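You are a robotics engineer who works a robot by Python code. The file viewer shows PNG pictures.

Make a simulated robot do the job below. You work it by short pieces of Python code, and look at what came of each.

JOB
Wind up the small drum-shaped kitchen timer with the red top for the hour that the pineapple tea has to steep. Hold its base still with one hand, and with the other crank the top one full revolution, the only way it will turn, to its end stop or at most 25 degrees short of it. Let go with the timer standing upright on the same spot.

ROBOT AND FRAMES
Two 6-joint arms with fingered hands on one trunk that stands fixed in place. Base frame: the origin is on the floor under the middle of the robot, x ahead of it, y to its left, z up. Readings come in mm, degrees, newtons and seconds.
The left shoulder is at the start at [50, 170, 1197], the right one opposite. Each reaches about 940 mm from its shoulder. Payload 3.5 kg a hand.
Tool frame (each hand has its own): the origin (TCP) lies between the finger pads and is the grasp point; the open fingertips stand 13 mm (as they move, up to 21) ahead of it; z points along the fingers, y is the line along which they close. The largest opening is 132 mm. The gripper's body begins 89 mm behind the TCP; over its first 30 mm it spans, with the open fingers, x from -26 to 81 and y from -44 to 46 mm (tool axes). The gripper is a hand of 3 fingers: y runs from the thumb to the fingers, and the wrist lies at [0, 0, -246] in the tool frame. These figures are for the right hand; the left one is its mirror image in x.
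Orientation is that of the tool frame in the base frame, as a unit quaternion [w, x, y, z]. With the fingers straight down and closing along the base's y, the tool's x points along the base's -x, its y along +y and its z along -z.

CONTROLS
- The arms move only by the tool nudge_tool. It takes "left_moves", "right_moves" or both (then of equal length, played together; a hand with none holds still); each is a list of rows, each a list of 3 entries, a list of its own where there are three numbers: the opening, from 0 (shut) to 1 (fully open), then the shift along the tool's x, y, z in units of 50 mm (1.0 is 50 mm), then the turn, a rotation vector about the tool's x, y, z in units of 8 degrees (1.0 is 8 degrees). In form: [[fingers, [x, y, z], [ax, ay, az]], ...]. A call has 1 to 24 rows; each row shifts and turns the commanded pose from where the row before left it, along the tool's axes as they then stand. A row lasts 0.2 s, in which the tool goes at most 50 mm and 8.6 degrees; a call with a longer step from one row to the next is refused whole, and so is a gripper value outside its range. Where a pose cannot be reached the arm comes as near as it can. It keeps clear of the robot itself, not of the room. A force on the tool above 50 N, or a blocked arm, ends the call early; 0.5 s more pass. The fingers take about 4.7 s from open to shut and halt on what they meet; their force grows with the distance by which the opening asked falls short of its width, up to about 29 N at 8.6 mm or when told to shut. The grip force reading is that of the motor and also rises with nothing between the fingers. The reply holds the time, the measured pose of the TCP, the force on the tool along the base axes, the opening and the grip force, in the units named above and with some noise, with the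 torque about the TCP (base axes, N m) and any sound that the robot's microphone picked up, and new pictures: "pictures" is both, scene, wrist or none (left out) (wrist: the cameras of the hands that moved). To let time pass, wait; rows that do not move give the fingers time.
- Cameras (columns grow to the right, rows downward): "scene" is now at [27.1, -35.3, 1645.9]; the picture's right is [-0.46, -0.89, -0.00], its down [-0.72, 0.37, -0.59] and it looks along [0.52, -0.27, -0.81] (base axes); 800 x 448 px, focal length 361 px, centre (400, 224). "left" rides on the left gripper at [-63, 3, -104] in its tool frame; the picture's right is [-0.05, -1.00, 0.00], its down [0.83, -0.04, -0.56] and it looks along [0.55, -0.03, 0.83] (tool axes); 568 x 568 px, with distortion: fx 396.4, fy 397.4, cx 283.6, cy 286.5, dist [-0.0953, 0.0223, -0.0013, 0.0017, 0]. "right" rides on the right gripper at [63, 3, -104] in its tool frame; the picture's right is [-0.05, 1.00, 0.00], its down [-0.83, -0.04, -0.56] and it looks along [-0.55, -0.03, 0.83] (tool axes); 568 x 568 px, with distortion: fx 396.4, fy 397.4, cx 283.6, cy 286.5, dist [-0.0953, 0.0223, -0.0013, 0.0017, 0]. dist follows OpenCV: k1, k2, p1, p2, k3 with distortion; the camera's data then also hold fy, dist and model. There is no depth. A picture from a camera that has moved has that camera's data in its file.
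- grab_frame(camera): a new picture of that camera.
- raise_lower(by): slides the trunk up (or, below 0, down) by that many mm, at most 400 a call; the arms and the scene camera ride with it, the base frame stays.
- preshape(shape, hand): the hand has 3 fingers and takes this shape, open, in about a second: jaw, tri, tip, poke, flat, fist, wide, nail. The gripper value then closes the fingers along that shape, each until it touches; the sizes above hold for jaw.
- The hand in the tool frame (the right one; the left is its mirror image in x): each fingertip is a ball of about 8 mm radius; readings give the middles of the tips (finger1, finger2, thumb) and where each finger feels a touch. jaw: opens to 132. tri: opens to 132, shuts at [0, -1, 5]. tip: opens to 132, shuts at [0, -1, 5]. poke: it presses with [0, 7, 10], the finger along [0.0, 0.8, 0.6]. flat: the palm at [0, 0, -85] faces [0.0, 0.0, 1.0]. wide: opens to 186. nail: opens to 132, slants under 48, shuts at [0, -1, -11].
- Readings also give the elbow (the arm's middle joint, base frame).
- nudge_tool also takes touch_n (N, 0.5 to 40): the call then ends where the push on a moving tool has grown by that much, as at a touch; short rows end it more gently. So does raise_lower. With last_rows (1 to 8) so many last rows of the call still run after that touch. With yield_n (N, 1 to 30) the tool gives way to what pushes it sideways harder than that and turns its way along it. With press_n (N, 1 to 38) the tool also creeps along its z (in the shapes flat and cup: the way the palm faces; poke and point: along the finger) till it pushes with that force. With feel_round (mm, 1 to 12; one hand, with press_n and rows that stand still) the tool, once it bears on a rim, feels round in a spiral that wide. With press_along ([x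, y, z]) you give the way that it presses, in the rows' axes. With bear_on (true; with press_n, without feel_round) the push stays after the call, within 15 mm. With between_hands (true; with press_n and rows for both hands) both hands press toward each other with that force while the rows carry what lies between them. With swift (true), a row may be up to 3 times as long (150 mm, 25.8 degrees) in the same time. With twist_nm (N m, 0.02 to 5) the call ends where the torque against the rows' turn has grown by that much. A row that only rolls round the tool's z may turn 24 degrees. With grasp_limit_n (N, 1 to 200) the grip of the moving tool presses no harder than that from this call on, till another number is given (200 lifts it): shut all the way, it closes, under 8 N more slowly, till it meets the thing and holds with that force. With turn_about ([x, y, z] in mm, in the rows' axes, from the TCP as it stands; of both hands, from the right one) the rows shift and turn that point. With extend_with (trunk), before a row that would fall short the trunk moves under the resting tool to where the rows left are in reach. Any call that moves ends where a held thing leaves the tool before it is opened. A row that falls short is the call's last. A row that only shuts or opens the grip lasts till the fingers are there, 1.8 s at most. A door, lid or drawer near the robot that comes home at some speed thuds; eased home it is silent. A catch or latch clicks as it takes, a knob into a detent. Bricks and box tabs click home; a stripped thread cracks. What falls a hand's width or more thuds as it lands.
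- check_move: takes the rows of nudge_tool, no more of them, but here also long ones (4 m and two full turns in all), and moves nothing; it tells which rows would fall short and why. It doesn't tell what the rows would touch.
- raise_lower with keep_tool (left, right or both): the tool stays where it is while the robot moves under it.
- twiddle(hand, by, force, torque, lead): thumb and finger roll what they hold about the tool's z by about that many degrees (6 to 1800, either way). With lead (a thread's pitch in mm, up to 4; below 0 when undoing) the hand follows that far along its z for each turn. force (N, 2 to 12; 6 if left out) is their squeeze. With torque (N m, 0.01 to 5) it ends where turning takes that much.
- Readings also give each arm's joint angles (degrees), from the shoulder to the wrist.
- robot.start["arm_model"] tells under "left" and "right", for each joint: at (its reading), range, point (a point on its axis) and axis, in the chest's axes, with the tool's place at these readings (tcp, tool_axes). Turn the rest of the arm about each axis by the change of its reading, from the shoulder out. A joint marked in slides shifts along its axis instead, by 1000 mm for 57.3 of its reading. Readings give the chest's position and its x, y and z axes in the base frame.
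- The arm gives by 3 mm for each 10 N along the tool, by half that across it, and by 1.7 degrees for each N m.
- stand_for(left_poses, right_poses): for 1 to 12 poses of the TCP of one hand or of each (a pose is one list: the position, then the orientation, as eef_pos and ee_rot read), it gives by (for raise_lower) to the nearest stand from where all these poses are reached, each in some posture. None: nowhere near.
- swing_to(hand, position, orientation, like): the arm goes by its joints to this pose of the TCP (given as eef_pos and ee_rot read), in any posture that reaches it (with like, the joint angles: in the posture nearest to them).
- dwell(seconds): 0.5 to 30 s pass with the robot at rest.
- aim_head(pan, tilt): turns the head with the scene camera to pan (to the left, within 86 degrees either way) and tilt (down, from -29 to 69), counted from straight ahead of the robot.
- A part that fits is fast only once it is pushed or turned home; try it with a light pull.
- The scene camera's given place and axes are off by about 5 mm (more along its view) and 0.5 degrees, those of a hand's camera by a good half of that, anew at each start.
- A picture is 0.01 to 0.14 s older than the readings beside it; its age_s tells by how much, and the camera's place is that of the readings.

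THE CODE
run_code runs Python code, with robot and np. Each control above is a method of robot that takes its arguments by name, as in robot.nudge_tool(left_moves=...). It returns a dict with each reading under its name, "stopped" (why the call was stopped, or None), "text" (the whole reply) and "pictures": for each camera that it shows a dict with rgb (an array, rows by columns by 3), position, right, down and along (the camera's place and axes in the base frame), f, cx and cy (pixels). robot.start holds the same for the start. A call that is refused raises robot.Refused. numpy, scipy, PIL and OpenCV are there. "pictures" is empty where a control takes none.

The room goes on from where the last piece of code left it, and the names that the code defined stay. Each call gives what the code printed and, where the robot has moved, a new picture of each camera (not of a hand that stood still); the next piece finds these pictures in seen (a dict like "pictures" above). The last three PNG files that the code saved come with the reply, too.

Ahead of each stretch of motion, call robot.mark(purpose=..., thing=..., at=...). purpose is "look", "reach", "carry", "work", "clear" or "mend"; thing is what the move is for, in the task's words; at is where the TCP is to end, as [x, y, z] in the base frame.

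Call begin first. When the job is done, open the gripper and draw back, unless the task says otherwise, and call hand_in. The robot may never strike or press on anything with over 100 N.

Request:
begin()

```text
The code runs in /workdir/runs/start0.
t: 0.0
left_eef_pos: [611.6, 113.5, 1203.4]
left_ee_rot: [-0.001, 0.0, 1.0, 0.0]
left_contact_force: [0.9, 0.2, -0.5]
left_ft_torque: [-0.03, 0.0, -0.02]
left_opening: 131.8
left_gripper_force: 0.0
left_shape: jaw
left_fingertips: [[-12.0, 74.1, 5.7], [12.3, 73.6, 5.1], [-0.4, -75.2, 3.9]]
left_joint angles: [-5.7, 114.2, 0.0, 11.3, 0.0, -114.2, 95.7]
left_elbow: [520.5, 120.2, 1408.7]
right_eef_pos: [579.3, -337.7, 1207.8]
right_ee_rot: [0.0, 0.0, 1.0, 0.0]
right_contact_force: [0.4, -0.9, -0.2]
right_ft_torque: [-0.02, 0.01, 0.0]
right_opening: 132.0
right_gripper_force: 0.0
right_shape: jaw
right_fingertips: [[12.3, 73.8, 5.2], [-11.8, 73.7, 4.7], [-0.3, -74.8, 4.6]]
right_joint angles: [17.5, 114.9, 0.0, 11.0, 0.0, -114.9, -107.5]
right_elbow: [491.7, -309.8, 1412.7]
trunk travel left (down, up): [-682.0, 28.0]
chest position: [0.5, -0.5, 1197.5]
chest axes: [[1.0, 0.0, -0.0002], [0.0, 1.0, 0.0003], [0.0002, -0.0003, 1.0]]
head pan, tilt: [-27.6, 53.9]
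at 0 s; pictures: scene, right, left
```

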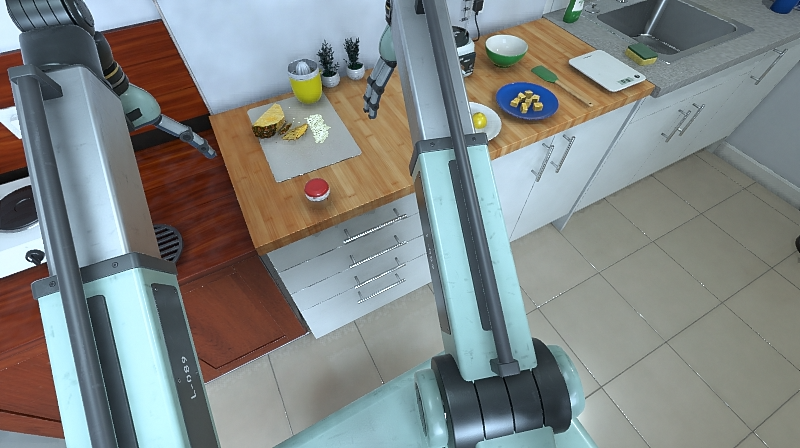

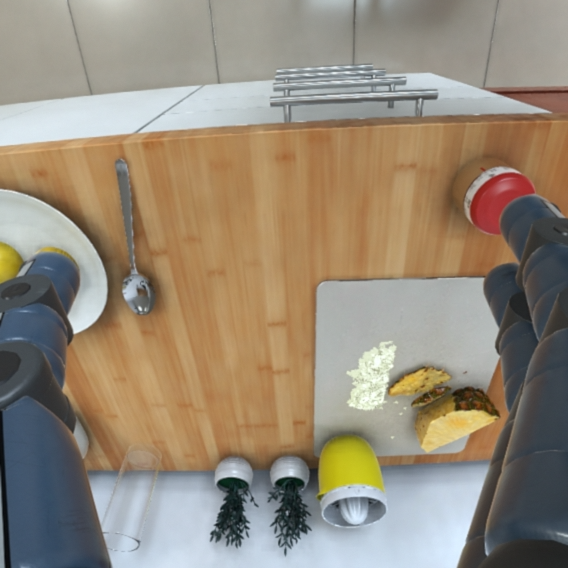

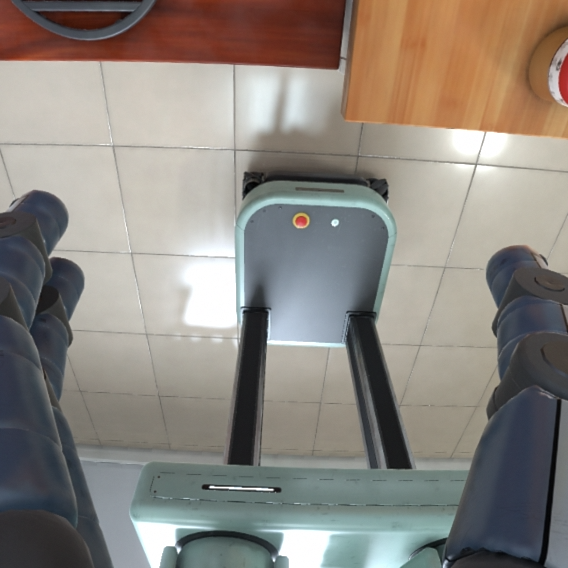

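```python
from PIL import Image
import cv2, json
S=robot.start
print(S.keys())
for k,p in S['pictures'].items():
    print(k,{a:(b if a!='rgb' else b.shape) for a,b in p.items()})
print(json.dumps(S['arm_model'],default=lambda o:np.array(o).tolist()))
def crop(p,x0,y0,x1,y1,s,name):
    im=Image.fromarray(p['rgb'][y0:y1,x0:x1]).resize(((x1-x0)*s,(y1-y0)*s),Image.BICUBIC); im.save(name)
crop(S['pictures']['scene'],277,155,357,225,10,'a.png')
crop(S['pictures']['right'],438,140,558,250,8,'b.png')
crop(S['pictures']['left'],488,10,568,130,8,'c.png')
```

```text
dict_keys(['stopped', 'text', 't', 'left_eef_pos', 'left_ee_rot', 'left_contact_force', 'left_ft_torque', 'left_opening', 'left_gripper_force', 'left_shape', 'left_fingertips', 'left_joint angles', 'left_elbow', 'right_eef_pos', 'right_ee_rot', 'right_contact_force', 'right_ft_torque', 'right_opening', 'right_gripper_force', 'right_shape', 'right_fingertips', 'right_joint angles', 'right_elbow', 'trunk travel left (down, up)', 'chest position', 'chest axes', 'head pan, tilt', 'pictures', 'arm_model'])
scene {'position': array([  27.1,  -35.3, 1645.9]), 'right': array([-4.631e-01, -8.863e-01, -1.000e-04]), 'down': array([-0.7163,  0.3744, -0.5888]), 'along': array([ 0.5219, -0.2726, -0.8083]), 'f': 361.2, 'cx': 400.0, 'cy': 224.0, 'age_s': 0.126, 'rgb': (448, 800, 3)}
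right {'position': array([ 515.6, -333.7, 1310.2]), 'right': array([ 0.0509,  0.9987, -0.0017]), 'down': array([ 0.83  , -0.0414,  0.5561]), 'along': array([ 0.5554, -0.0297, -0.831 ]), 'f': 396.4, 'cx': 283.6, 'cy': 286.5, 'fy': 397.4, 'dist': array([-0.0953,  0.0223, -0.0013,  0.0017,  0.    ]), 'model': 'radial', 'age_s': 0.12, 'rgb': (568, 568, 3)}
left {'position': array([ 673.8,  117.4, 1307.5]), 'right': array([ 5.150e-02, -9.986e-01,  2.000e-04]), 'down': array([-0.83  , -0.0428,  0.5561]), 'along': array([-0.5554, -0.0288, -0.8311]), 'f': 396.4, 'cx': 283.6, 'cy': 286.5, 'fy': 397.4, 'dist': array([-0.0953,  0.0223, -0.0013,  0.0017,  0.    ]), 'model': 'radial', 'age_s': 0.118, 'rgb': (568, 568, 3)}
{"left": {"at": [-5.67, 114.21, 0.01, 11.33, 0.0, -114.21, 95.67], "range": [[-107.0, 107.0], [38.0, 138.0], [0.0, 0.0], [0.0, 16.0], [-164.0, 164.0], [-115.0, 115.0], [-172.0, 172.0]], "point": [[49.8, 170.3, -129.3], [49.7, 170.3, 0.7], [322.0, 143.3, 123.8], [519.6, 123.7, 213.1], [519.6, 123.7, 213.1], [610.4, 114.7, 254.1], [610.4, 114.7, 189.1]], "axis": [[-0.0002, 0.0003, 1.0], [-0.0989, -0.9951, 0.0002], [0.0, 0.0, 0.0], [0.9075, -0.0901, 0.4103], [-0.9075, 0.0901, -0.4103], [-0.0988, -0.9951, 0.0002], [-0.0003, 0.0002, 1.0]], "slides": [false, false, false, true, false, false, false], "tcp": [610.4, 114.6, 7.8], "tool_axes": [[-1.0, 0.0, -0.0003], [0.0, 1.0, -0.0002], [0.0003, -0.0002, -1.0]]}, "right": {"at": [17.5, 114.9, 0.0, 10.96, 0.0, -114.9, -107.5], "range": [[-107.0, 107.0], [38.0, 138.0], [0.0, 0.0], [0.0, 16.0], [-164.0, 164.0], [-115.0, 115.0], [-172.0, 172.0]], "point": [[49.8, -169.7, -129.2], [49.7, -169.7, 0.8], [309.2, -251.5, 127.2], [491.9, -309.1, 216.2], [491.9, -309.1, 216.2], [578.4, -336.4, 258.3], [578.4, -336.4, 193.3]], "axis": [[0.0002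, -0.0003, -1.0], [-0.3008, -0.9537, 0.0002], [0.0, 0.0, 0.0], [0.8649, -0.2727, 0.4214], [0.8649, -0.2727, 0.4214], [-0.3008, -0.9537, 0.0002], [0.0003, -0.0003, -1.0]], "slides": [false, false, false, true, false, false, false], "tcp": [578.5, -336.5, 12.0], "tool_axes": [[-1.0, 0.0001, -0.0003], [0.0001, 1.0, -0.0003], [0.0003, -0.0003, -1.0]]}}
at 0 s; pictures: a.png, b.png, c.png
```

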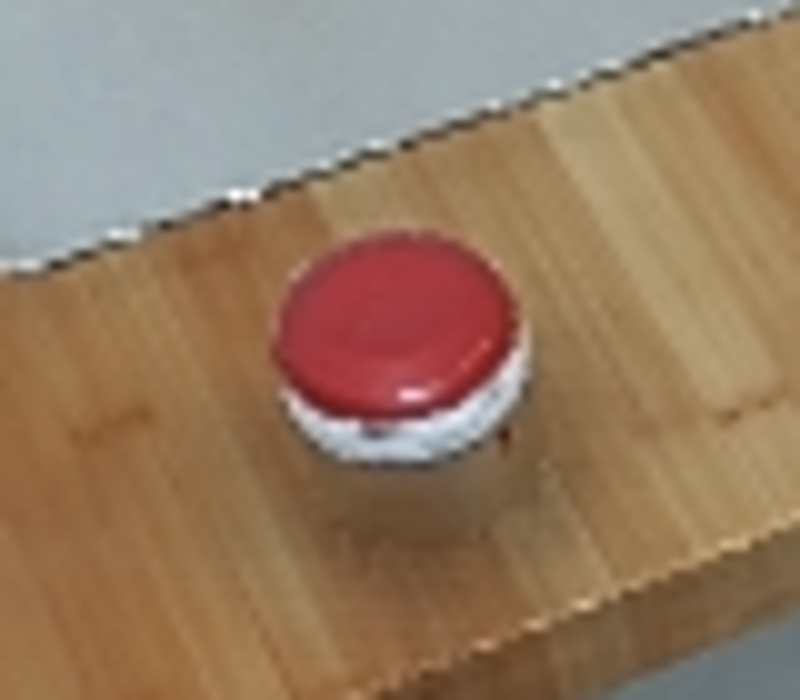

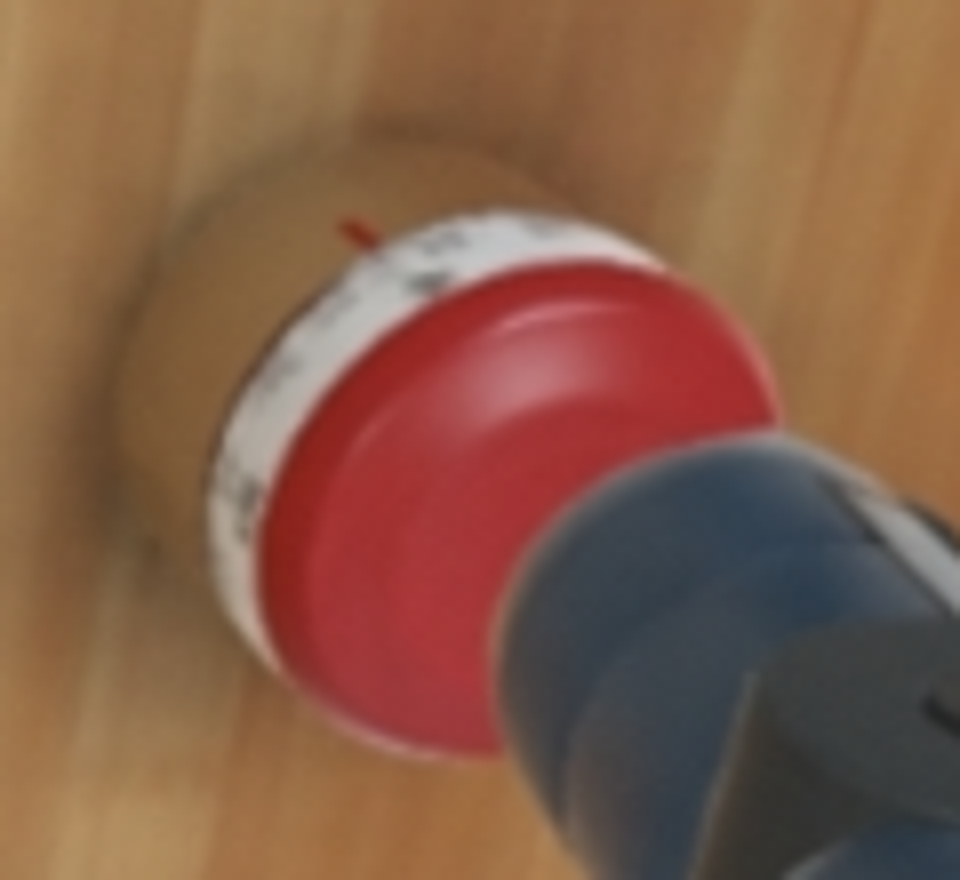

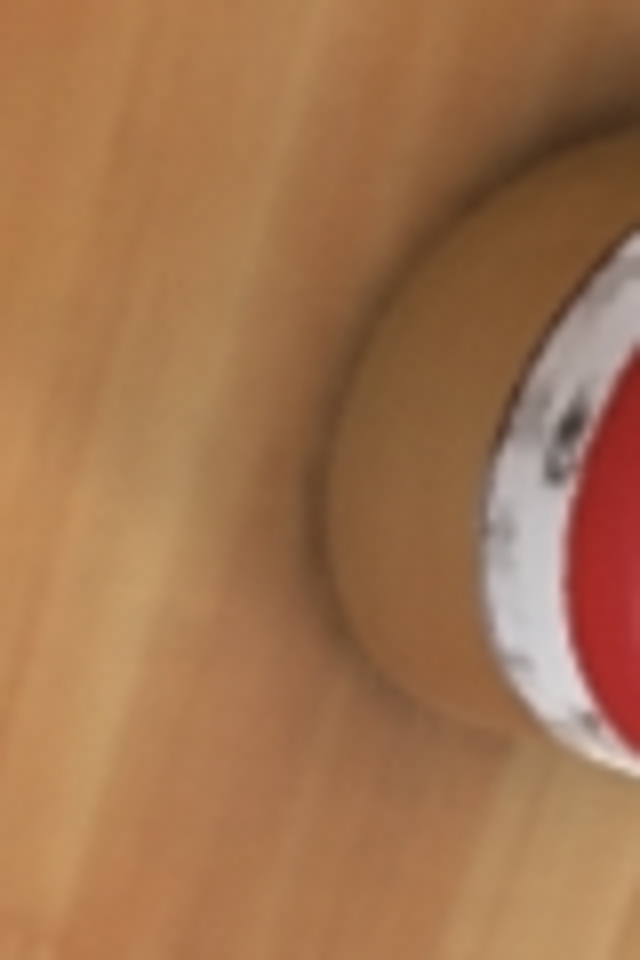

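```python
from scipy.spatial.transform import Rotation as Rot
from scipy.optimize import least_squares
def Kd(p):
    K=np.array([[p['f'],0,p['cx']],[0,p.get('fy',p['f']),p['cy']],[0,0,1.]])
    return K,np.array(p.get('dist',np.zeros(5)),float)
def Rc(p): return np.array([p['right'],p['down'],p['along']])
def ray(p,u,v):
    K,d=Kd(p)
    x=cv2.undistortPointsIter(np.array([[[u,v]]],float),K,d,None,None,(3,50,1e-8))[0,0]
    r=Rc(p).T@np.array([x[0],x[1],1]); return r/np.linalg.norm(r)
def proj(p,P):
    K,d=Kd(p); P=np.atleast_2d(P).astype(float)
    c=(P-p['position'])@Rc(p).T
    return cv2.projectPoints(c,np.zeros(3),np.zeros(3),K,d)[0][:,0]
def onz(p,u,v,z):
    r=ray(p,u,v); return p['position']+r*(z-p['position'][2])/r[2]
def tri(obs):
    A=np.zeros((3,3));b=np.zeros(3)
    for p,u,v in obs:
        r=ray(p,u,v);M=np.eye(3)-np.outer(r,r);A+=M;b+=M@p['position']
    X=np.linalg.solve(A,b)
    return X.round(1),[round(float(np.linalg.norm(np.cross(X-p['position'],ray(p,u,v)))),1) for p,u,v in obs]
P0=S['pictures'];sc,rc,lc=P0['scene'],P0['right'],P0['left']
print('corner',tri([(sc,258,248),(lc,346,120)]))
print('board corner',tri([(sc,362,153),(rc,317,281)]))
print('timer top',tri([(sc,316.5,186),(rc,504,205)]))
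print('pointer',tri([(sc,327.3,198.5),(rc,483,169)]))
crop(sc,190,60,450,290,4,'a.png')
crop(rc,270,60,568,330,3,'b.png')
crop(lc,300,0,568,200,4,'c.png')
```

```text
corner (array([600.9,  53. , 905. ]), [0.3, 0.3])
board corner (array([ 780.6, -305.6,  909.1]), [2.9, 2.9])
timer top (array([ 665.1, -133.4,  967.5]), [1.8, 1.8])
pointer (array([ 639. , -147.2,  939.1]), [1.6, 1.6])
at 0 s; pictures: a.png, b.png, c.png
```

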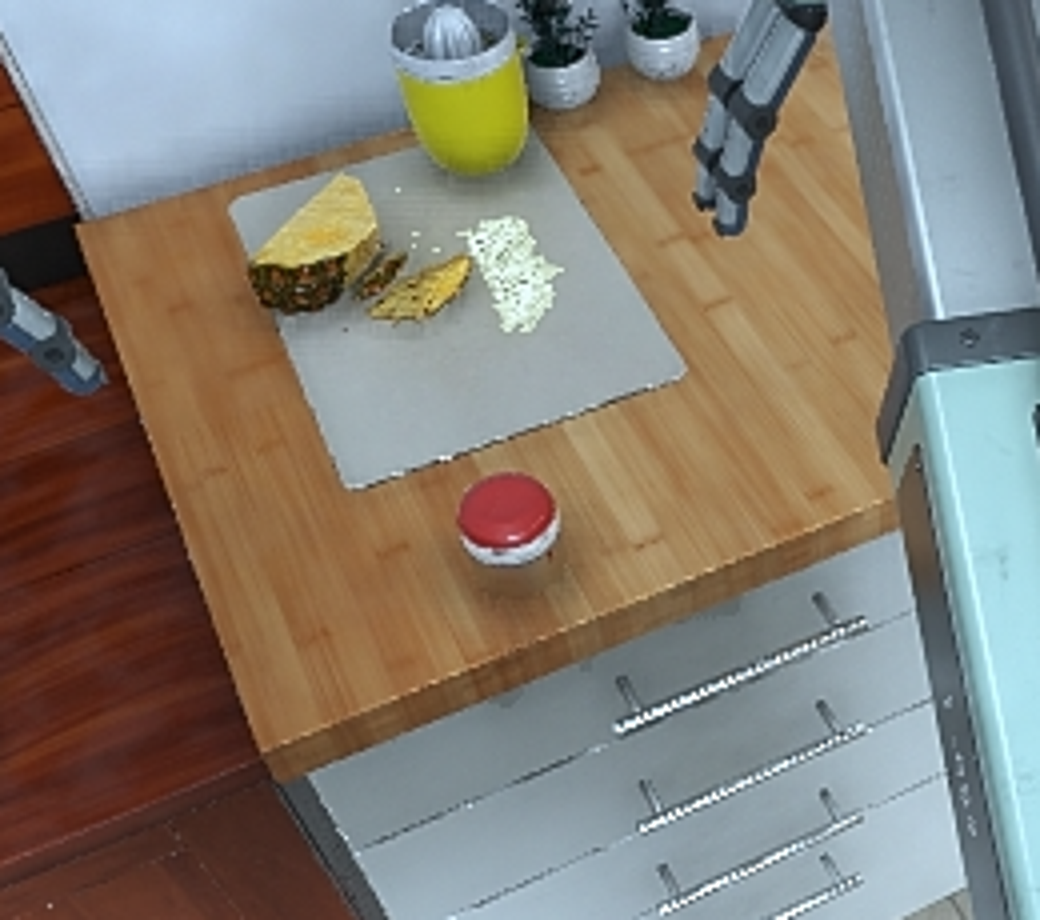

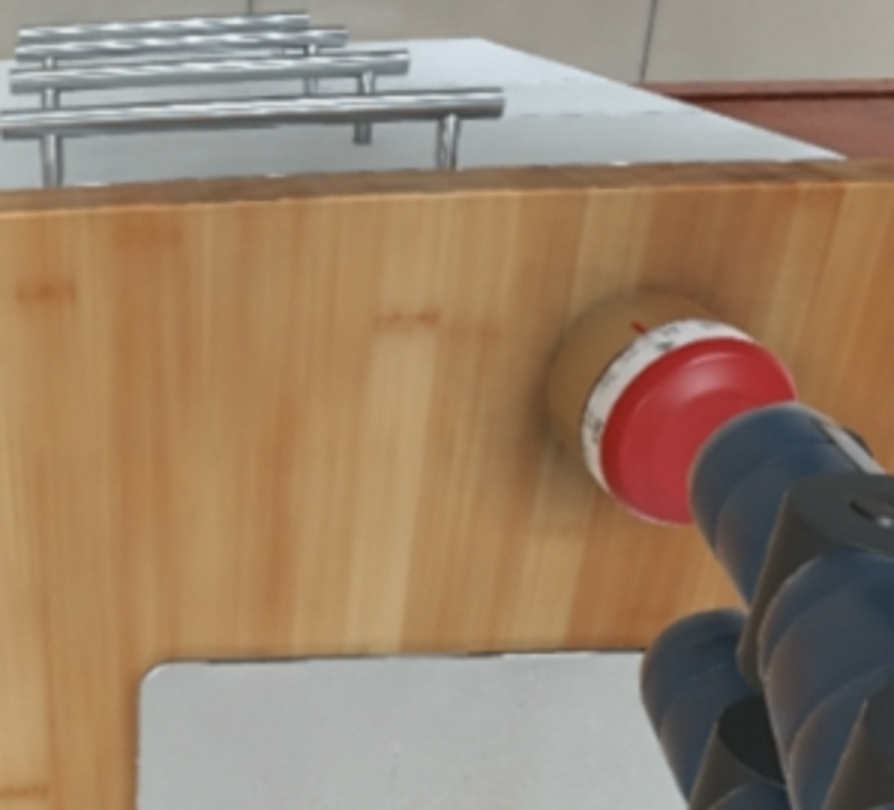

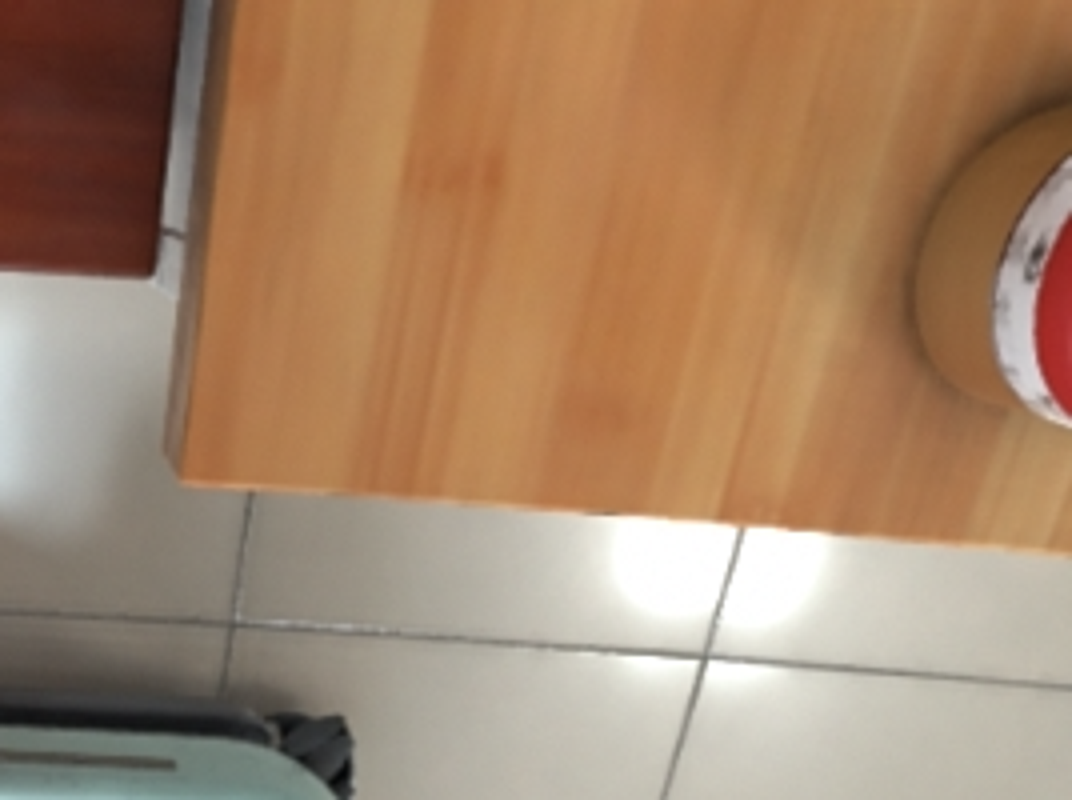

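```python
def cp(o,s,pts): return [(o[0]+(x+.5)/s-.5,o[1]+(y+.5)/s-.5) for x,y in pts]
E=[(rc,0,cp((438,140),8,[(115,400),(135,310),(190,225),(280,160),(390,133),(480,150)])),
(rc,1,cp((438,140),8,[(210,500),(225,420),(280,330),(370,252),(440,220),(510,210),(580,222)])),
(rc,2,cp((438,140),8,[(258,560),(275,480),(330,390),(420,315),(500,275),(580,260),(650,268)])),
(lc,0,cp((488,10),8,[(325,500),(345,370),(410,260),(500,185),(620,130),(345,620),(410,700)])),
(lc,1,cp((488,10),8,[(482,520),(500,420),(560,320),(630,235),(490,640),(540,730)])),
(lc,2,cp((488,10),8,[(568,570),(585,460),(635,350),(580,670),(630,750)])),
(sc,1,cp((277,155),10,[(290,415),(340,455),(400,465),(470,445),(520,390)])),
(sc,2,cp((277,155),10,[(285,375),(340,412),(400,420),(470,395),(515,340)]))]
def res(x):
    o=[]
    for p,k,pts in E:
        for u,v in pts:
            q=onz(p,u,v,x[2+k]); o.append((np.hypot(q[0]-x[0],q[1]-x[1])-x[5+k])*(0.3 if p is sc else 1))
    return o
r=least_squares(res,[665,-133,905,940,950,32,32,32]);print(r.x.round(1),np.round(r.fun,1))
for p,pts in [(lc,[(346,120),(567,138),(358,0)]),(rc,[(270,131),(567,121),(317,281),(484,277),(0,152)]),(sc,[(258,248),(412,185),(209,116),(278,182),(362,153),(247,110),(268,137)])]:
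    print([onz(p,u,v,905).round(0).tolist() for u,v in pts])
```

```text
[ 665.  -135.4  915.5  949.7  965.3   31.6   32.3   31.6] [-1.4 -0.2  0.9  1.2  1.   0.8 -1.6 -0.4  0.4  1.2  1.4  1.1  0.3 -0.8
 -0.2  0.2  0.2  0.6  0.8  0.8 -1.5  0.4  1.   0.5  0.8 -1.8 -1.7 -0.7
  0.4 -0.1  0.3 -1.1 -1.5 -0.4  0.4  0.9 -0.7 -1.4  1.2  0.8  0.4 -0.4
 -1.7  0.9  0.4  0.2 -0.7 -1.5]
[[601.0, 53.0, 905.0], [601.0, -176.0, 905.0], [700.0, 56.0, 905.0]]
[[602.0, -352.0, 905.0], [602.0, -54.0, 905.0], [780.0, -307.0, 905.0], [785.0, -100.0, 905.0], [602.0, -639.0, 905.0]]
[[601.0, 53.0, 905.0], [608.0, -376.0, 905.0], [1177.0, 63.0, 905.0], [790.0, -52.0, 905.0], [788.0, -306.0, 905.0], [1151.0, -54.0, 905.0], [987.0, -79.0, 905.0]]
at 0 s; pictures: none, as the robot has not moved
```

```python
def ortho(p,z,x0,x1,y0,y1,s=2):
    xs=np.arange(x1,x0,-1/s);ys=np.arange(y1,y0,-1/s)
    X,Y=np.meshgrid(xs,ys,indexing='ij')
    uv=proj(p,np.c_[X.ravel(),Y.ravel(),np.full(X.size,z)]).astype(np.float32)
    return cv2.remap(p['rgb'],uv[:,0].reshape(X.shape),uv[:,1].reshape(X.shape),cv2.INTER_CUBIC)
ims=[ortho(p,908,580,800,-330,70) for p in (sc,rc,lc)]
Image.fromarray(np.vstack(ims)).save('a.png')
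from scipy.ndimage import gaussian_filter
def hp(a):
    g=a.astype(float).mean(2); return gaussian_filter(g,1)-gaussian_filter(g,12)
for z in range(895,925,2):
    a=[hp(ortho(p,z,606,628,-168,-62)) for p in (sc,rc,lc)]
    b=[hp(ortho(p,z,615,770,-360,-200)) for p in (sc,rc)]
    c=[hp(ortho(p,z,610,690,-80,45)) for p in (sc,lc)]
    cc=lambda u,v:round(np.corrcoef(u.ravel(),v.ravel())[0,1],2)
    print(z,cc(a[1],a[2]),cc(*b),cc(*c))
```

```text
895 -0.08 0.13 -0.01
897 0.01 0.26 0.01
899 0.09 0.41 0.04
901 -0.01 0.57 0.05
903 -0.09 0.66 0.05
905 -0.07 0.6 0.02
907 -0.02 0.45 -0.01
909 0.07 0.26 -0.04
911 0.25 0.1 -0.05
913 0.44 -0.01 -0.03
915 0.37 -0.09 0.04
917 0.22 -0.14 0.18
919 0.16 -0.1 0.38
921 0.09 0.08 0.59
923 0.04 0.12 0.71
at 0 s; pictures: a.png
```

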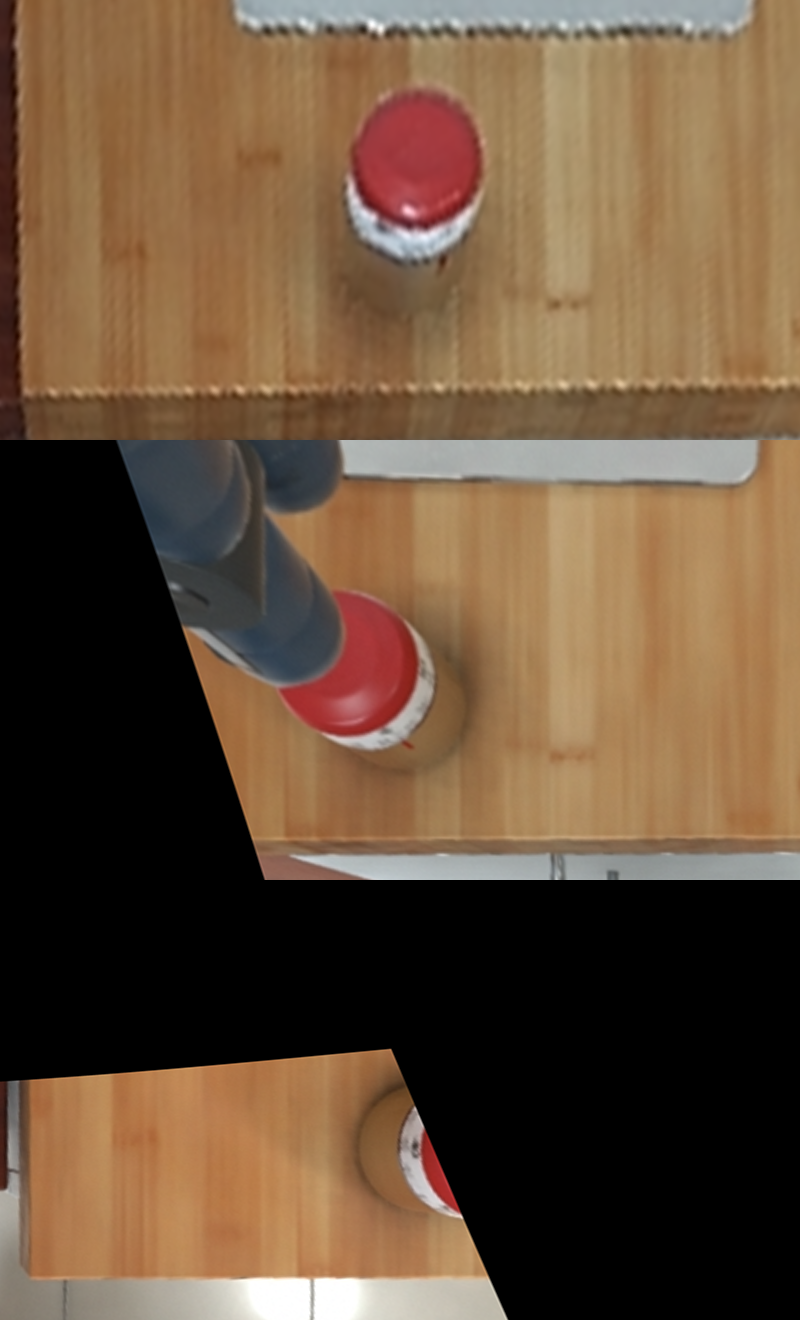

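```python
def q2R(q): return Rot.from_quat([q[1],q[2],q[3],q[0]]).as_matrix()
def R2q(R):
    q=Rot.from_matrix(R).as_quat(); return [q[3],q[0],q[1],q[2]]
def pose(r,h): return np.array(r[h+'_eef_pos'],float),q2R(r[h+'_ee_rot'])
AM=S['arm_model'];chest=np.array(S['chest position'])
def fk(h,q):
    m=AM[h];R=np.eye(3);t=np.zeros(3)
    for i in range(7):
        a=np.array(m['axis'][i],float);d=q[i]-m['at'][i]
        if np.linalg.norm(a)<.5: continue
        a/=np.linalg.norm(a)
        if m['slides'][i]: Ri=np.eye(3);ti=a*d*1000/57.3
        else:
            Ri=Rot.from_rotvec(a*np.radians(d)).as_matrix();p=np.array(m['point'][i]);ti=p-Ri@p
        t=R@ti+t;R=R@Ri
    return R@np.array(m['tcp'])+t+chest,R@np.array(m['tool_axes']).T
print(fk('left',S['left_joint angles']))
def Rside(az,tilt):
    a,t=np.radians([az,tilt]);z=np.array([np.cos(a)*np.cos(t),np.sin(a)*np.cos(t),-np.sin(t)]);y=np.array([-np.sin(a),np.cos(a),0])
    return np.c_[np.cross(y,z),y,z]
def rows_from(p,R,path):
    rows=[]
    for g,p2,R2 in path:
        rows.append([float(g),(R.T@(p2-p)/50).tolist(),(np.degrees(Rot.from_matrix(R.T@R2).as_rotvec())/8).tolist()]);p,R=p2,R2
    return rows
def ik(h,p,R,q0):
    idx=[0,1,3,4,5,6]
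    def f(x):
        q=np.zeros(7);q[idx]=x;pp,RR=fk(h,q)
        return np.r_[pp-p,300*Rot.from_matrix(RR.T@R).as_rotvec(),0.02*(x-np.array(q0)[idx])]
    q=np.zeros(7);q[idx]=least_squares(f,np.array(q0)[idx]).x;return q
C=np.array([665,-135.4]);ZC=913
pl,Rl=pose(S,'left')
AZ=-15
pre=np.r_[C,ZC+42]-np.r_[Rside(AZ,0)[:2,2],0]*70
path=[];N=22
for i in range(1,N+1):
    s=i/N;e=s*s*(3-2*s)
    p=pl+(pre-pl)*e
    nat=np.degrees(np.arctan2(p[1]-169.8,p[0]-50.3))
    tilt=90+(5-90)*min(1,e)
    w0=min(1,s/0.3);w1=np.clip((s-0.76)/0.24,0,1);w1=w1*w1*(3-2*w1)
    az=nat*w0*(1-w1)+AZ*w1
    path.append((1-0.25*e,p,Rside(az,tilt)))
q=S['left_joint angles']
for g,p,R in path:
    q=ik('left',p,R,q);print(p.round(0),q.round(1))
rowsL=rows_from(pl,Rl,path)
print(max(np.linalg.norm(r[2]) for r in rowsL))
print(robot.check_move(left_moves=rowsL)['text'])
crop(sc,340,20,420,130,8,'a.png');crop(sc,90,40,230,170,7,'b.png');crop(lc,0,150,568,568,2,'c.png')
```

```text
(array([ 610.43962945,  113.84944869, 1204.9870065 ]), array([[-1.00000000e+00,  1.19907333e-11,  3.00054072e-04],
       [-9.35307750e-12,  1.00000000e+00, -2.00035092e-04],
       [-3.00054072e-04, -2.00035092e-04, -1.00000000e+00]]))
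[ 612.  112. 1202.] [-5.900e+00  1.140e+02  0.000e+00  1.120e+01 -1.000e-01 -1.135e+02
  9.500e+01]
[ 611.  108. 1198.] [  -6.3  113.8    0.    10.8   -0.2 -111.9   94.4]
[ 611.  102. 1191.] [  -7.   113.6    0.    10.1   -0.3 -109.3   93.8]
[ 610.   93. 1182.] [  -8.   113.1    0.     9.2   -0.4 -105.7   93.1]
[ 610.   83. 1171.] [  -9.   112.4    0.     8.1   -0.5 -101.3   92.2]
[ 609.   71. 1158.] [-10.1 111.5   0.    6.8  -0.3 -96.   91. ]
[ 608.   58. 1144.] [-11.3 110.1   0.    5.4  -0.  -89.8  90. ]
[ 607.   44. 1129.] [-12.7 108.2   0.    4.   -0.  -82.7  90. ]
[ 606.   29. 1113.] [-14.2 105.7   0.    2.5  -0.  -74.7  90. ]
[ 605.   14. 1096.] [-15.7 102.5   0.    1.1  -0.  -65.8  90. ]
[ 604.   -2. 1079.] [-17.2  98.6   0.   -0.1  -0.  -56.1  90. ]
[ 604.  -18. 1062.] [-18.7  94.    0.   -1.1   0.  -45.8  90. ]
[ 603.  -33. 1046.] [-20.2  88.9   0.   -1.8   0.  -34.9  90. ]
[ 602.  -48. 1030.] [-21.5  83.5   0.   -2.1   0.  -24.1  90. ]
[ 601.  -62. 1014.] [-22.8  78.2   0.   -2.1   0.  -13.6  90. ]
[ 600.  -75. 1000.] [-24.   73.3   0.   -1.9   0.1  -3.8  89.9]
[599. -87. 988.] [-25.1  69.    0.   -1.4   1.4   4.8  88.6]
[599. -97. 977.] [-27.   65.5   0.   -0.8  12.2  12.3  78.6]
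[ 598. -106.  968.] [-29.7  62.8   0.   -0.1  23.6  19.3  68.9]
[ 598. -112.  961.] [-32.6  61.1   0.    0.5  33.1  25.4  61.2]
[ 597. -116.  956.] [-34.9  60.2   0.    1.   39.6  30.   56.3]
[ 597. -117.  955.] [-35.8  59.9   0.    1.3  42.1  31.8  54.4]
0.7469152542894069
left hand would fall short: row 11, 12, 13, 14, 15, 16, 17, 18, 19, 20, 21 (row 11: joint 3 at its end (1 is at the shoulder); short by 6.0 mm and 2.0 degrees; another posture of the arm reaches the last pose; with extend_with the robot looks for a place from which the rows are in reach)
left fingertips at the last pose, as now bent (base frame): [[622.0, -47.0, 968.0], [620.0, -46.0, 944.0], [582.0, -190.0, 956.0]]
at 0 s; pictures: scene, a.png, b.png, c.png
```

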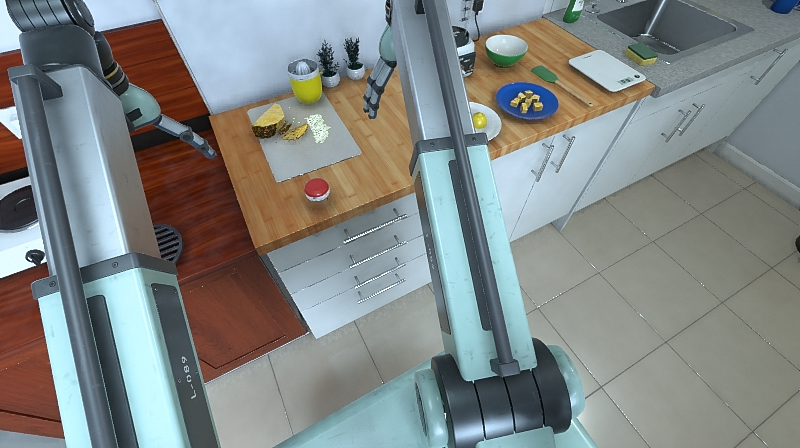

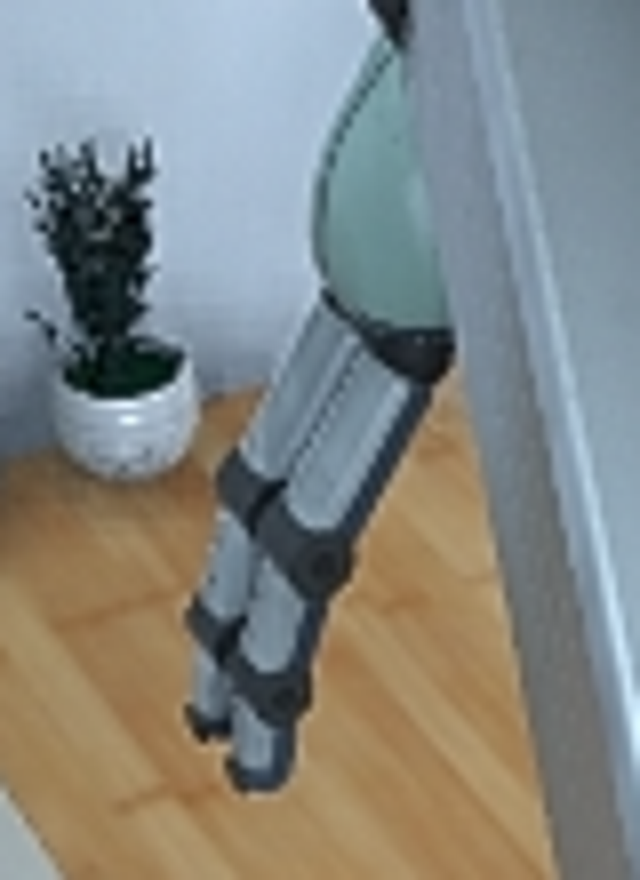

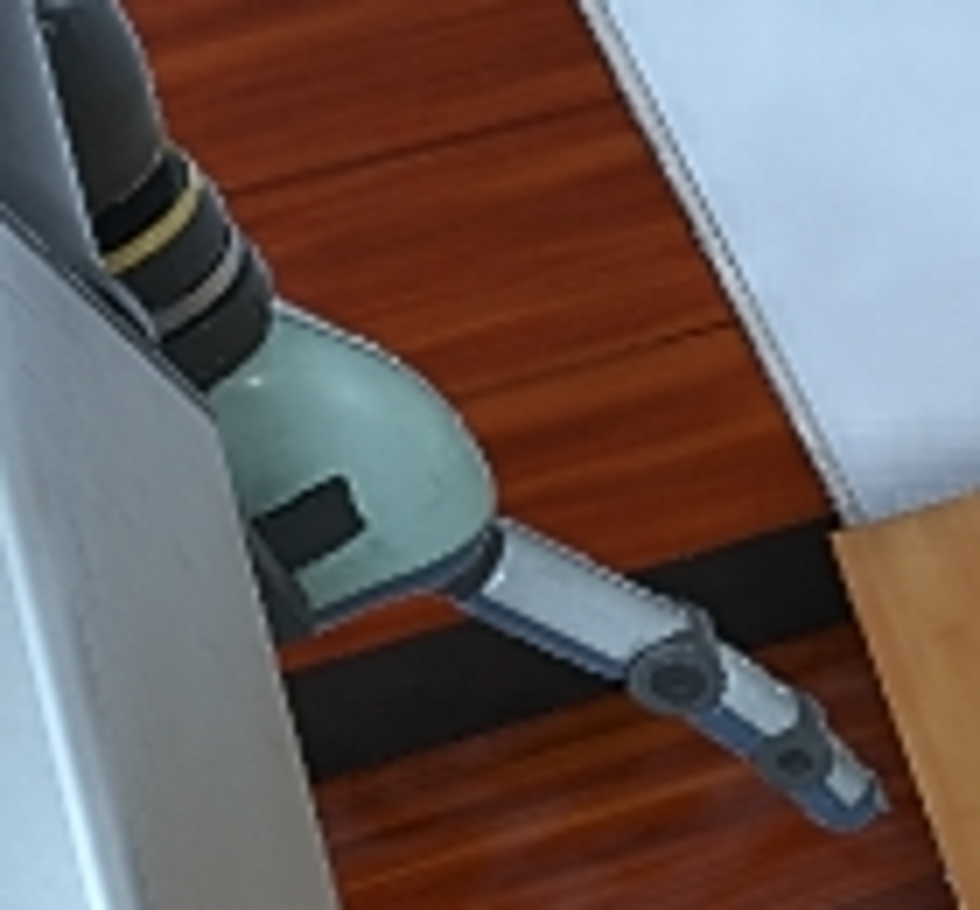

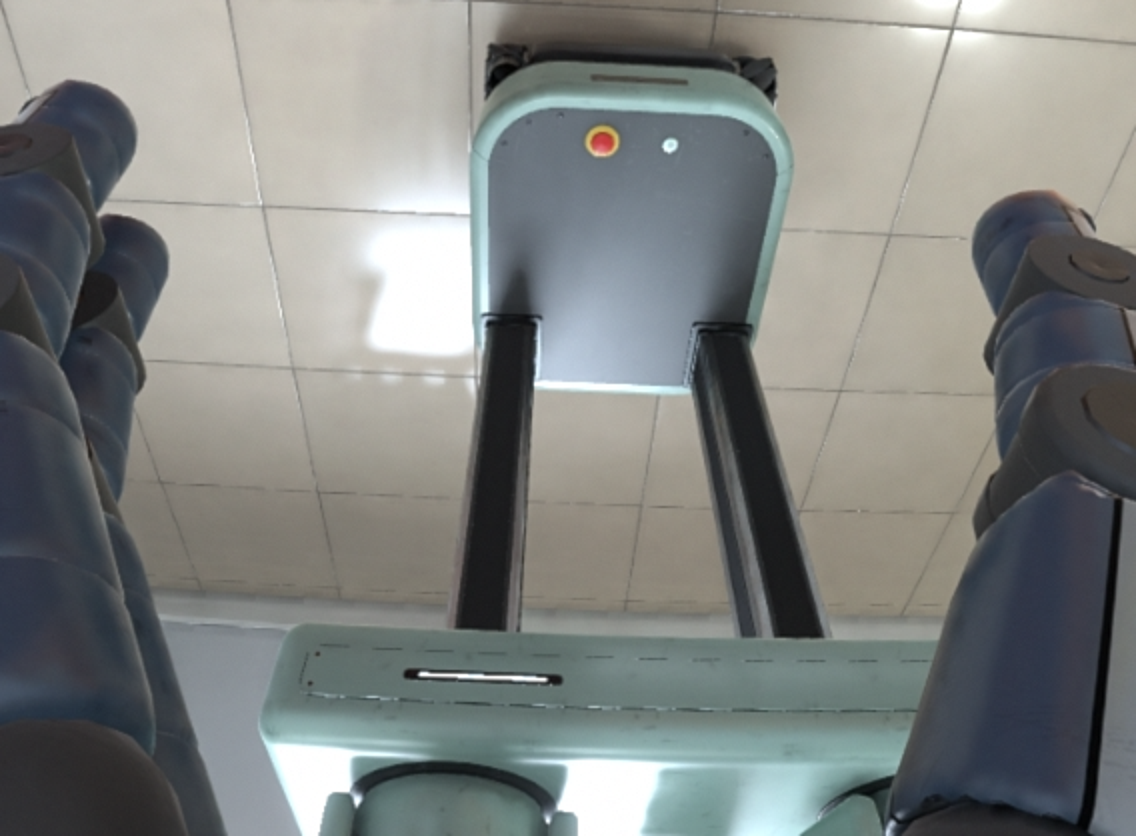

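```python
path=[];N=20
for i in range(1,N+1):
    s=i/N;e=s*s*(3-2*s)
    p=pl+(pre-pl)*e+np.array([52,0,0])*np.sin(np.pi*e**1.5)
    nat=np.degrees(np.arctan2(p[1]-169.8,p[0]-50.3))
    tilt=90+(5-90)*min(1,e)
    w0=min(1,s/0.3);w1=np.clip((s-0.78)/0.22,0,1);w1=w1*w1*(3-2*w1)
    az=nat*w0*(1-w1)+AZ*w1
    path.append((1-0.27*min(1,s*1.3),p,Rside(az,tilt)))
q=S['left_joint angles']
for g,p,R in path:
    q=ik('left',p,R,q);print(p.round(0),q.round(1),(p+R@[0,-58,5]).round(0),(p+R@[12,58,5]).round(0))
rowsL=rows_from(pl,Rl,path)
print(max(np.linalg.norm(r[2]) for r in rowsL))
print(robot.check_move(left_moves=rowsL)['text'])
```

```text
[ 612.  112. 1202.] [-5.900e+00  1.140e+02  0.000e+00  1.120e+01 -1.000e-01 -1.134e+02
  9.490e+01] [ 611.   54. 1197.] [ 601.  170. 1196.]
[ 612.  107. 1196.] [  -6.5  113.8    0.    10.7   -0.2 -111.4   94.3] [ 610.   49. 1191.] [ 602.  165. 1191.]
[ 613.   99. 1188.] [  -7.3  113.3    0.    10.    -0.4 -108.2   93.6] [ 610.   42. 1183.] [ 605.  158. 1182.]
[ 616.   89. 1178.] [  -8.3  112.7    0.     9.    -0.5 -103.9   92.7] [ 611.   32. 1173.] [ 610.  148. 1171.]
[ 619.   77. 1165.] [ -9.4 111.6   0.    8.   -0.4 -98.4  91.6] [ 613.   20. 1160.] [ 617.  136. 1157.]
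[ 625.   64. 1150.] [-10.5 110.1   0.    6.8  -0.  -91.7  90. ] [ 616.    6. 1145.] [ 626.  122. 1141.]
[ 631.   48. 1133.] [-11.8 108.    0.    5.7  -0.  -84.1  90. ] [ 621.   -9. 1129.] [ 634.  107. 1124.]
[ 638.   32. 1116.] [-13.2 105.3   0.    4.5  -0.  -75.4  90. ] [ 628.  -25. 1112.] [ 644.   91. 1106.]
[ 645.   15. 1098.] [-14.5 101.8   0.    3.4  -0.  -65.7  90. ] [ 634.  -42. 1094.] [ 653.   73. 1087.]
[ 651.   -2. 1079.] [-15.9  97.8   0.    2.5  -0.  -55.3  90. ] [ 638.  -59. 1076.] [ 662.   55. 1067.]
[ 654.  -19. 1061.] [-17.4  93.1   0.    1.6   0.  -44.3  90. ] [ 641.  -76. 1057.] [ 668.   37. 1048.]
[ 654.  -36. 1042.] [-18.8  88.1   0.    0.9   0.  -33.   90. ] [ 639.  -92. 1040.] [ 670.   20. 1030.]
[ 650.  -52. 1025.] [-20.3  82.8   0.    0.4   0.  -21.7  90. ] [ 634. -108. 1023.] [ 669.    3. 1012.]
[ 643.  -67. 1009.] [-21.8  77.4   0.    0.1   0.  -10.8  90. ] [ 626. -123. 1007.] [664. -14. 996.]
[633. -81. 994.] [-23.3  72.4   0.    0.    0.4  -0.7  89.6] [ 615. -136.  992.] [657. -28. 981.]
[623. -93. 981.] [-24.8  67.9   0.    0.1   2.4   8.2  87.7] [ 603. -148.  980.] [649. -41. 968.]
[ 613. -103.  970.] [-27.5  64.3   0.    0.3  15.3  16.   76. ] [ 594. -158.  969.] [638. -51. 957.]
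[ 605. -111.  962.] [-31.2  61.7   0.    0.7  28.6  23.4  64.8] [ 589. -167.  961.] [628. -58. 949.]
[ 599. -116.  957.] [-34.4  60.3   0.    1.1  38.3  29.3  57.2] [ 587. -173.  956.] [620. -61. 944.]
[ 597. -117.  955.] [-35.8  59.9   0.    1.3  42.1  31.8  54.4] [ 587. -175.  955.] [616. -62. 943.]
0.8137886911237554
left hand would fall short: row 14, 15, 16, 17, 18, 19 (row 14: joint 3 at its end (1 is at the shoulder); short by 10.0 mm and 3.0 degrees; another posture of the arm reaches the last pose; with extend_with the robot looks for a place from which the rows are in reach)
left fingertips at the last pose, as now bent (base frame): [[622.0, -47.0, 968.0], [620.0, -46.0, 944.0], [581.0, -190.0, 956.0]]
at 0 s; pictures: scene
```

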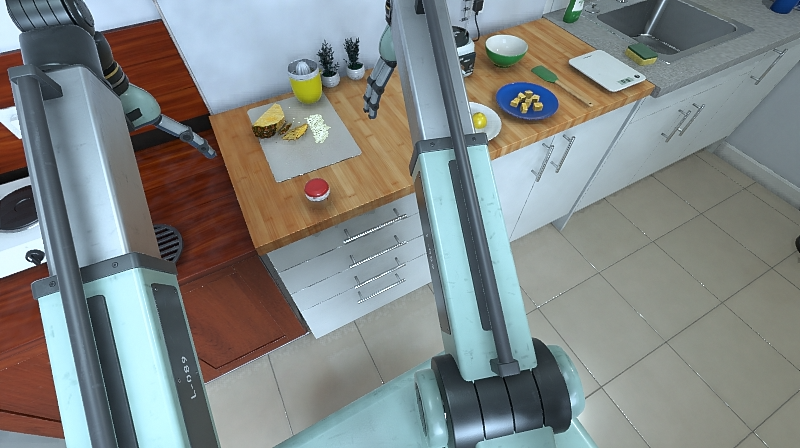

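```python
def ss(s,a=0,b=1):
    s=np.clip((s-a)/(b-a),0,1);return s*s*(3-2*s)
pre=np.r_[C,ZC+42]-np.r_[Rside(AZ,0)[:2,2],0]*66
q0=ik('left',pl,Rl,S['left_joint angles']);q1=ik('left',pre,Rside(AZ,5),q)
print(q1.round(1))
path=[];N=22
for i in range(1,N+1):
    s=i/N
    qq=q0+(q1-q0)*ss(s)
    qq[3]=q0[3]+(q1[3]-q0[3])*ss(s,0,.75)
    wr=fk('left',qq);W=wr[0]-246*wr[1][:,2]
    w1=ss(s,.68,1)
    az=qq[0]*min(1,s/.3)*(1-w1)+AZ*w1
    R=Rside(az,90-85*ss(s,0,.8))
    path.append((1-0.27*min(1,s*1.3),W+246*R[:,2],R))
q=q0
for g,p,R in path:
    q=ik('left',p,R,q);print(p.round(0),np.round(q).astype(int),(p+R@[0,-58,5]).round(0),(p+R@[12,58,5]).round(0))
rowsL=rows_from(pl,Rl,path)
print(max(np.linalg.norm(r[2]) for r in rowsL))
print(robot.check_move(left_moves=rowsL)['text'])
```

```text
[-35.6  60.1   0.    1.4  42.   31.5  54.4]
[ 615.  112. 1199.] [  -6  114    0   11    0 -113   95] [ 614.   54. 1194.] [ 604.  170. 1194.]
[ 623.  106. 1189.] [  -6  113    0   11    0 -110   94] [ 622.   48. 1184.] [ 614.  165. 1183.]
[ 636.   97. 1172.] [  -7  111    0   10    0 -105   94] [ 633.   39. 1167.] [ 628.  156. 1166.]
[ 651.   85. 1153.] [ -8 109   0  10  -1 -98  93] [ 647.   27. 1148.] [ 645.  143. 1145.]
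[ 667.   68. 1131.] [-10 107   0   9  -1 -90  92] [ 662.   10. 1126.] [ 665.  127. 1123.]
[ 683.   47. 1110.] [-11 104   0   8   0 -81  91] [ 675.  -11. 1105.] [ 684.  105. 1101.]
[ 696.   22. 1090.] [-13 101   0   8   0 -71  90] [ 686.  -35. 1086.] [ 701.   81. 1080.]
[ 706.   -2. 1074.] [-15  98   0   7   0 -61  90] [ 694.  -59. 1070.] [ 714.   56. 1062.]
[ 711.  -27. 1060.] [-17  94   0   6   0 -50  90] [ 697.  -84. 1057.] [ 722.   30. 1048.]
[ 710.  -53. 1050.] [-19  91   0   5   0 -40  90] [ 695. -109. 1047.] [ 725.    4. 1038.]
[ 704.  -77. 1043.] [-21  87   0   4   0 -29  90] [ 687. -132. 1040.] [ 722.  -22. 1030.]
[ 693.  -99. 1038.] [-23  83   0   3   0 -19  90] [ 674. -154. 1036.] [ 714.  -45. 1025.]
[ 677. -118. 1034.] [-25  80   0   3   0  -9  90] [ 657. -173. 1032.] [ 702.  -66. 1021.]
[ 660. -135. 1030.] [-27  76   0   2  -1  -1  91] [ 638. -190. 1029.] [ 687.  -84. 1017.]
[ 641. -150. 1024.] [-28  73   0   2   0   7  90] [ 618. -204. 1023.] [ 671. -101. 1011.]
[ 626. -160. 1016.] [-30  70   0   1   4  13  86] [ 602. -213. 1015.] [ 657. -111. 1003.]
[ 616. -162. 1003.] [-32  67   0   1  11  18  80] [ 593. -215. 1003.] [ 647. -112.  991.]
[ 609. -156.  987.] [-33  65   0   1  20  21  72] [ 588. -211.  987.] [ 638. -106.  975.]
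[ 605. -146.  974.] [-34  63   0   1  29  25  65] [ 588. -201.  973.] [631. -94. 961.]
[ 603. -133.  964.] [-35  61   0   1  36  28  59] [ 589. -190.  963.] [625. -80. 951.]
[ 602. -123.  957.] [-35  60   0   1  40  31  56] [ 590. -180.  957.] [622. -68. 945.]
[ 601. -118.  955.] [-36  60   0   1  42  32  54] [ 591. -176.  955.] [620. -63. 943.]
0.9350696002056299
every row is in reach
left fingertips at the last pose, as now bent (base frame): [[626.0, -47.0, 968.0], [624.0, -47.0, 944.0], [585.0, -191.0, 956.0]]
at 0 s; pictures: scene
```

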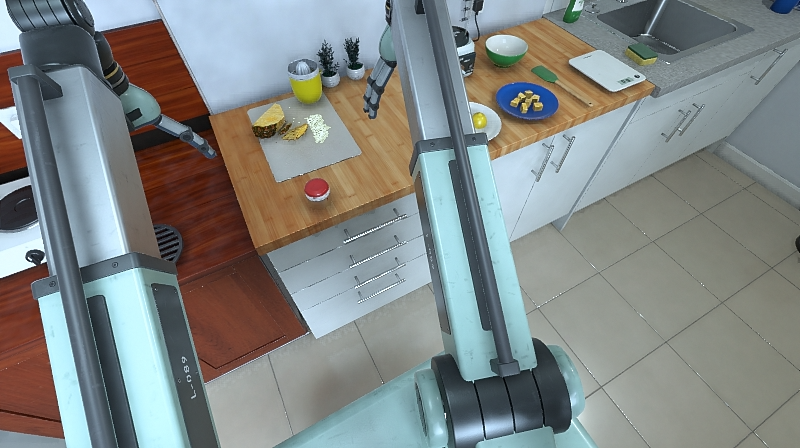

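```python
SH=np.array([50.3,169.8,1198.])
azof=lambda p:np.degrees(np.arctan2(p[1]-SH[1],p[0]-SH[0]))
path=[];N=22
for i in range(1,N+1):
    s=i/N
    qq=q0+(q1-q0)*ss(s)
    qq[3]=q0[3]+(q1[3]-q0[3])*ss(s,0,.6)
    w1=ss(s,.72,1)
    a_t=azof(pl)+(azof(pre)-azof(pl))*ss(s)
    R=Rside(a_t*min(1,s/.3)*(1-w1)+AZ*w1,90-85*ss(s,0,.88))
    for k in range(30):
        wr=fk('left',qq);p=wr[0]-246*wr[1][:,2]+246*R[:,2]
        qq[0]+=a_t-azof(p)
    path.append((1-0.27*min(1,s*1.3),p,R))
def clr(p,R,half=58):
    pts=[p+R@np.array([x,y*(35+(half-35)*t),-85+90*t]) for x,y in [(12,1),(-12,1),(0,-1)] for t in np.linspace(0,1,10)]
    return min(np.hypot(max(0,np.hypot(*(a[:2]-C))-33),max(0,a[2]-980))-10 for a in pts)
q=q0
for g,p,R in path:
    q=ik('left',p,R,q);print(p.round(0),np.round(q).astype(int),round(clr(p,R)))
rowsL=rows_from(pl,Rl,path)
print(max(np.linalg.norm(r[2]) for r in rowsL))
print(robot.check_move(left_moves=rowsL)['text'])
```

```text
[ 614.  112. 1199.] [  -6  114    0   11    0 -113   95] 259
[ 618.  108. 1187.] [  -6  113    0   11    0 -110   94] 247
[ 624.  101. 1169.] [  -7  111    0   10    0 -106   94] 228
[ 633.   92. 1147.] [  -8  109    0    9   -1 -100   93] 204
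[ 641.   80. 1123.] [ -9 107   0   8  -1 -93  92] 178
[ 650.   67. 1099.] [-10 104   0   7   0 -85  91] 151
[ 658.   52. 1076.] [-11 101   0   6   0 -76  90] 124
[ 664.   36. 1057.] [-12  98   0   5   0 -66  90] 99
[ 669.   19. 1041.] [-14  94   0   4   0 -56  90] 76
[6.710e+02 1.000e+00 1.029e+03] [-15  91   0   3   0 -46  90] 55
[ 672.  -16. 1020.] [-17  87   0   2   0 -36  90] 37
[ 672.  -34. 1014.] [-18  83   0   2   0 -26  90] 24
[ 671.  -51. 1009.] [-20  80   0   1   0 -16  90] 17
[ 669.  -68. 1005.] [-21  76   0   1   0  -7  90] 13
[ 663.  -82. 1000.] [-22  73   0   1   0   1  90] 9
[654. -94. 995.] [-24  70   0   1   0   8  90] 4
[ 644. -104.  989.] [-25  67   0   1   6  14  85] 6
[ 633. -111.  982.] [-28  65   0   1  15  20  77] 15
[ 622. -115.  973.] [-30  63   0   1  24  24  68] 26
[ 612. -118.  963.] [-33  61   0   1  33  27  61] 34
[ 604. -118.  957.] [-35  60   0   1  40  30  56] 38
[ 601. -118.  955.] [-36  60   0   1  42  32  54] 40
0.8422719634345156
every row is in reach
left fingertips at the last pose, as now bent (base frame): [[626.0, -48.0, 968.0], [624.0, -47.0, 944.0], [585.0, -191.0, 956.0]]
at 0 s; pictures: scene
```

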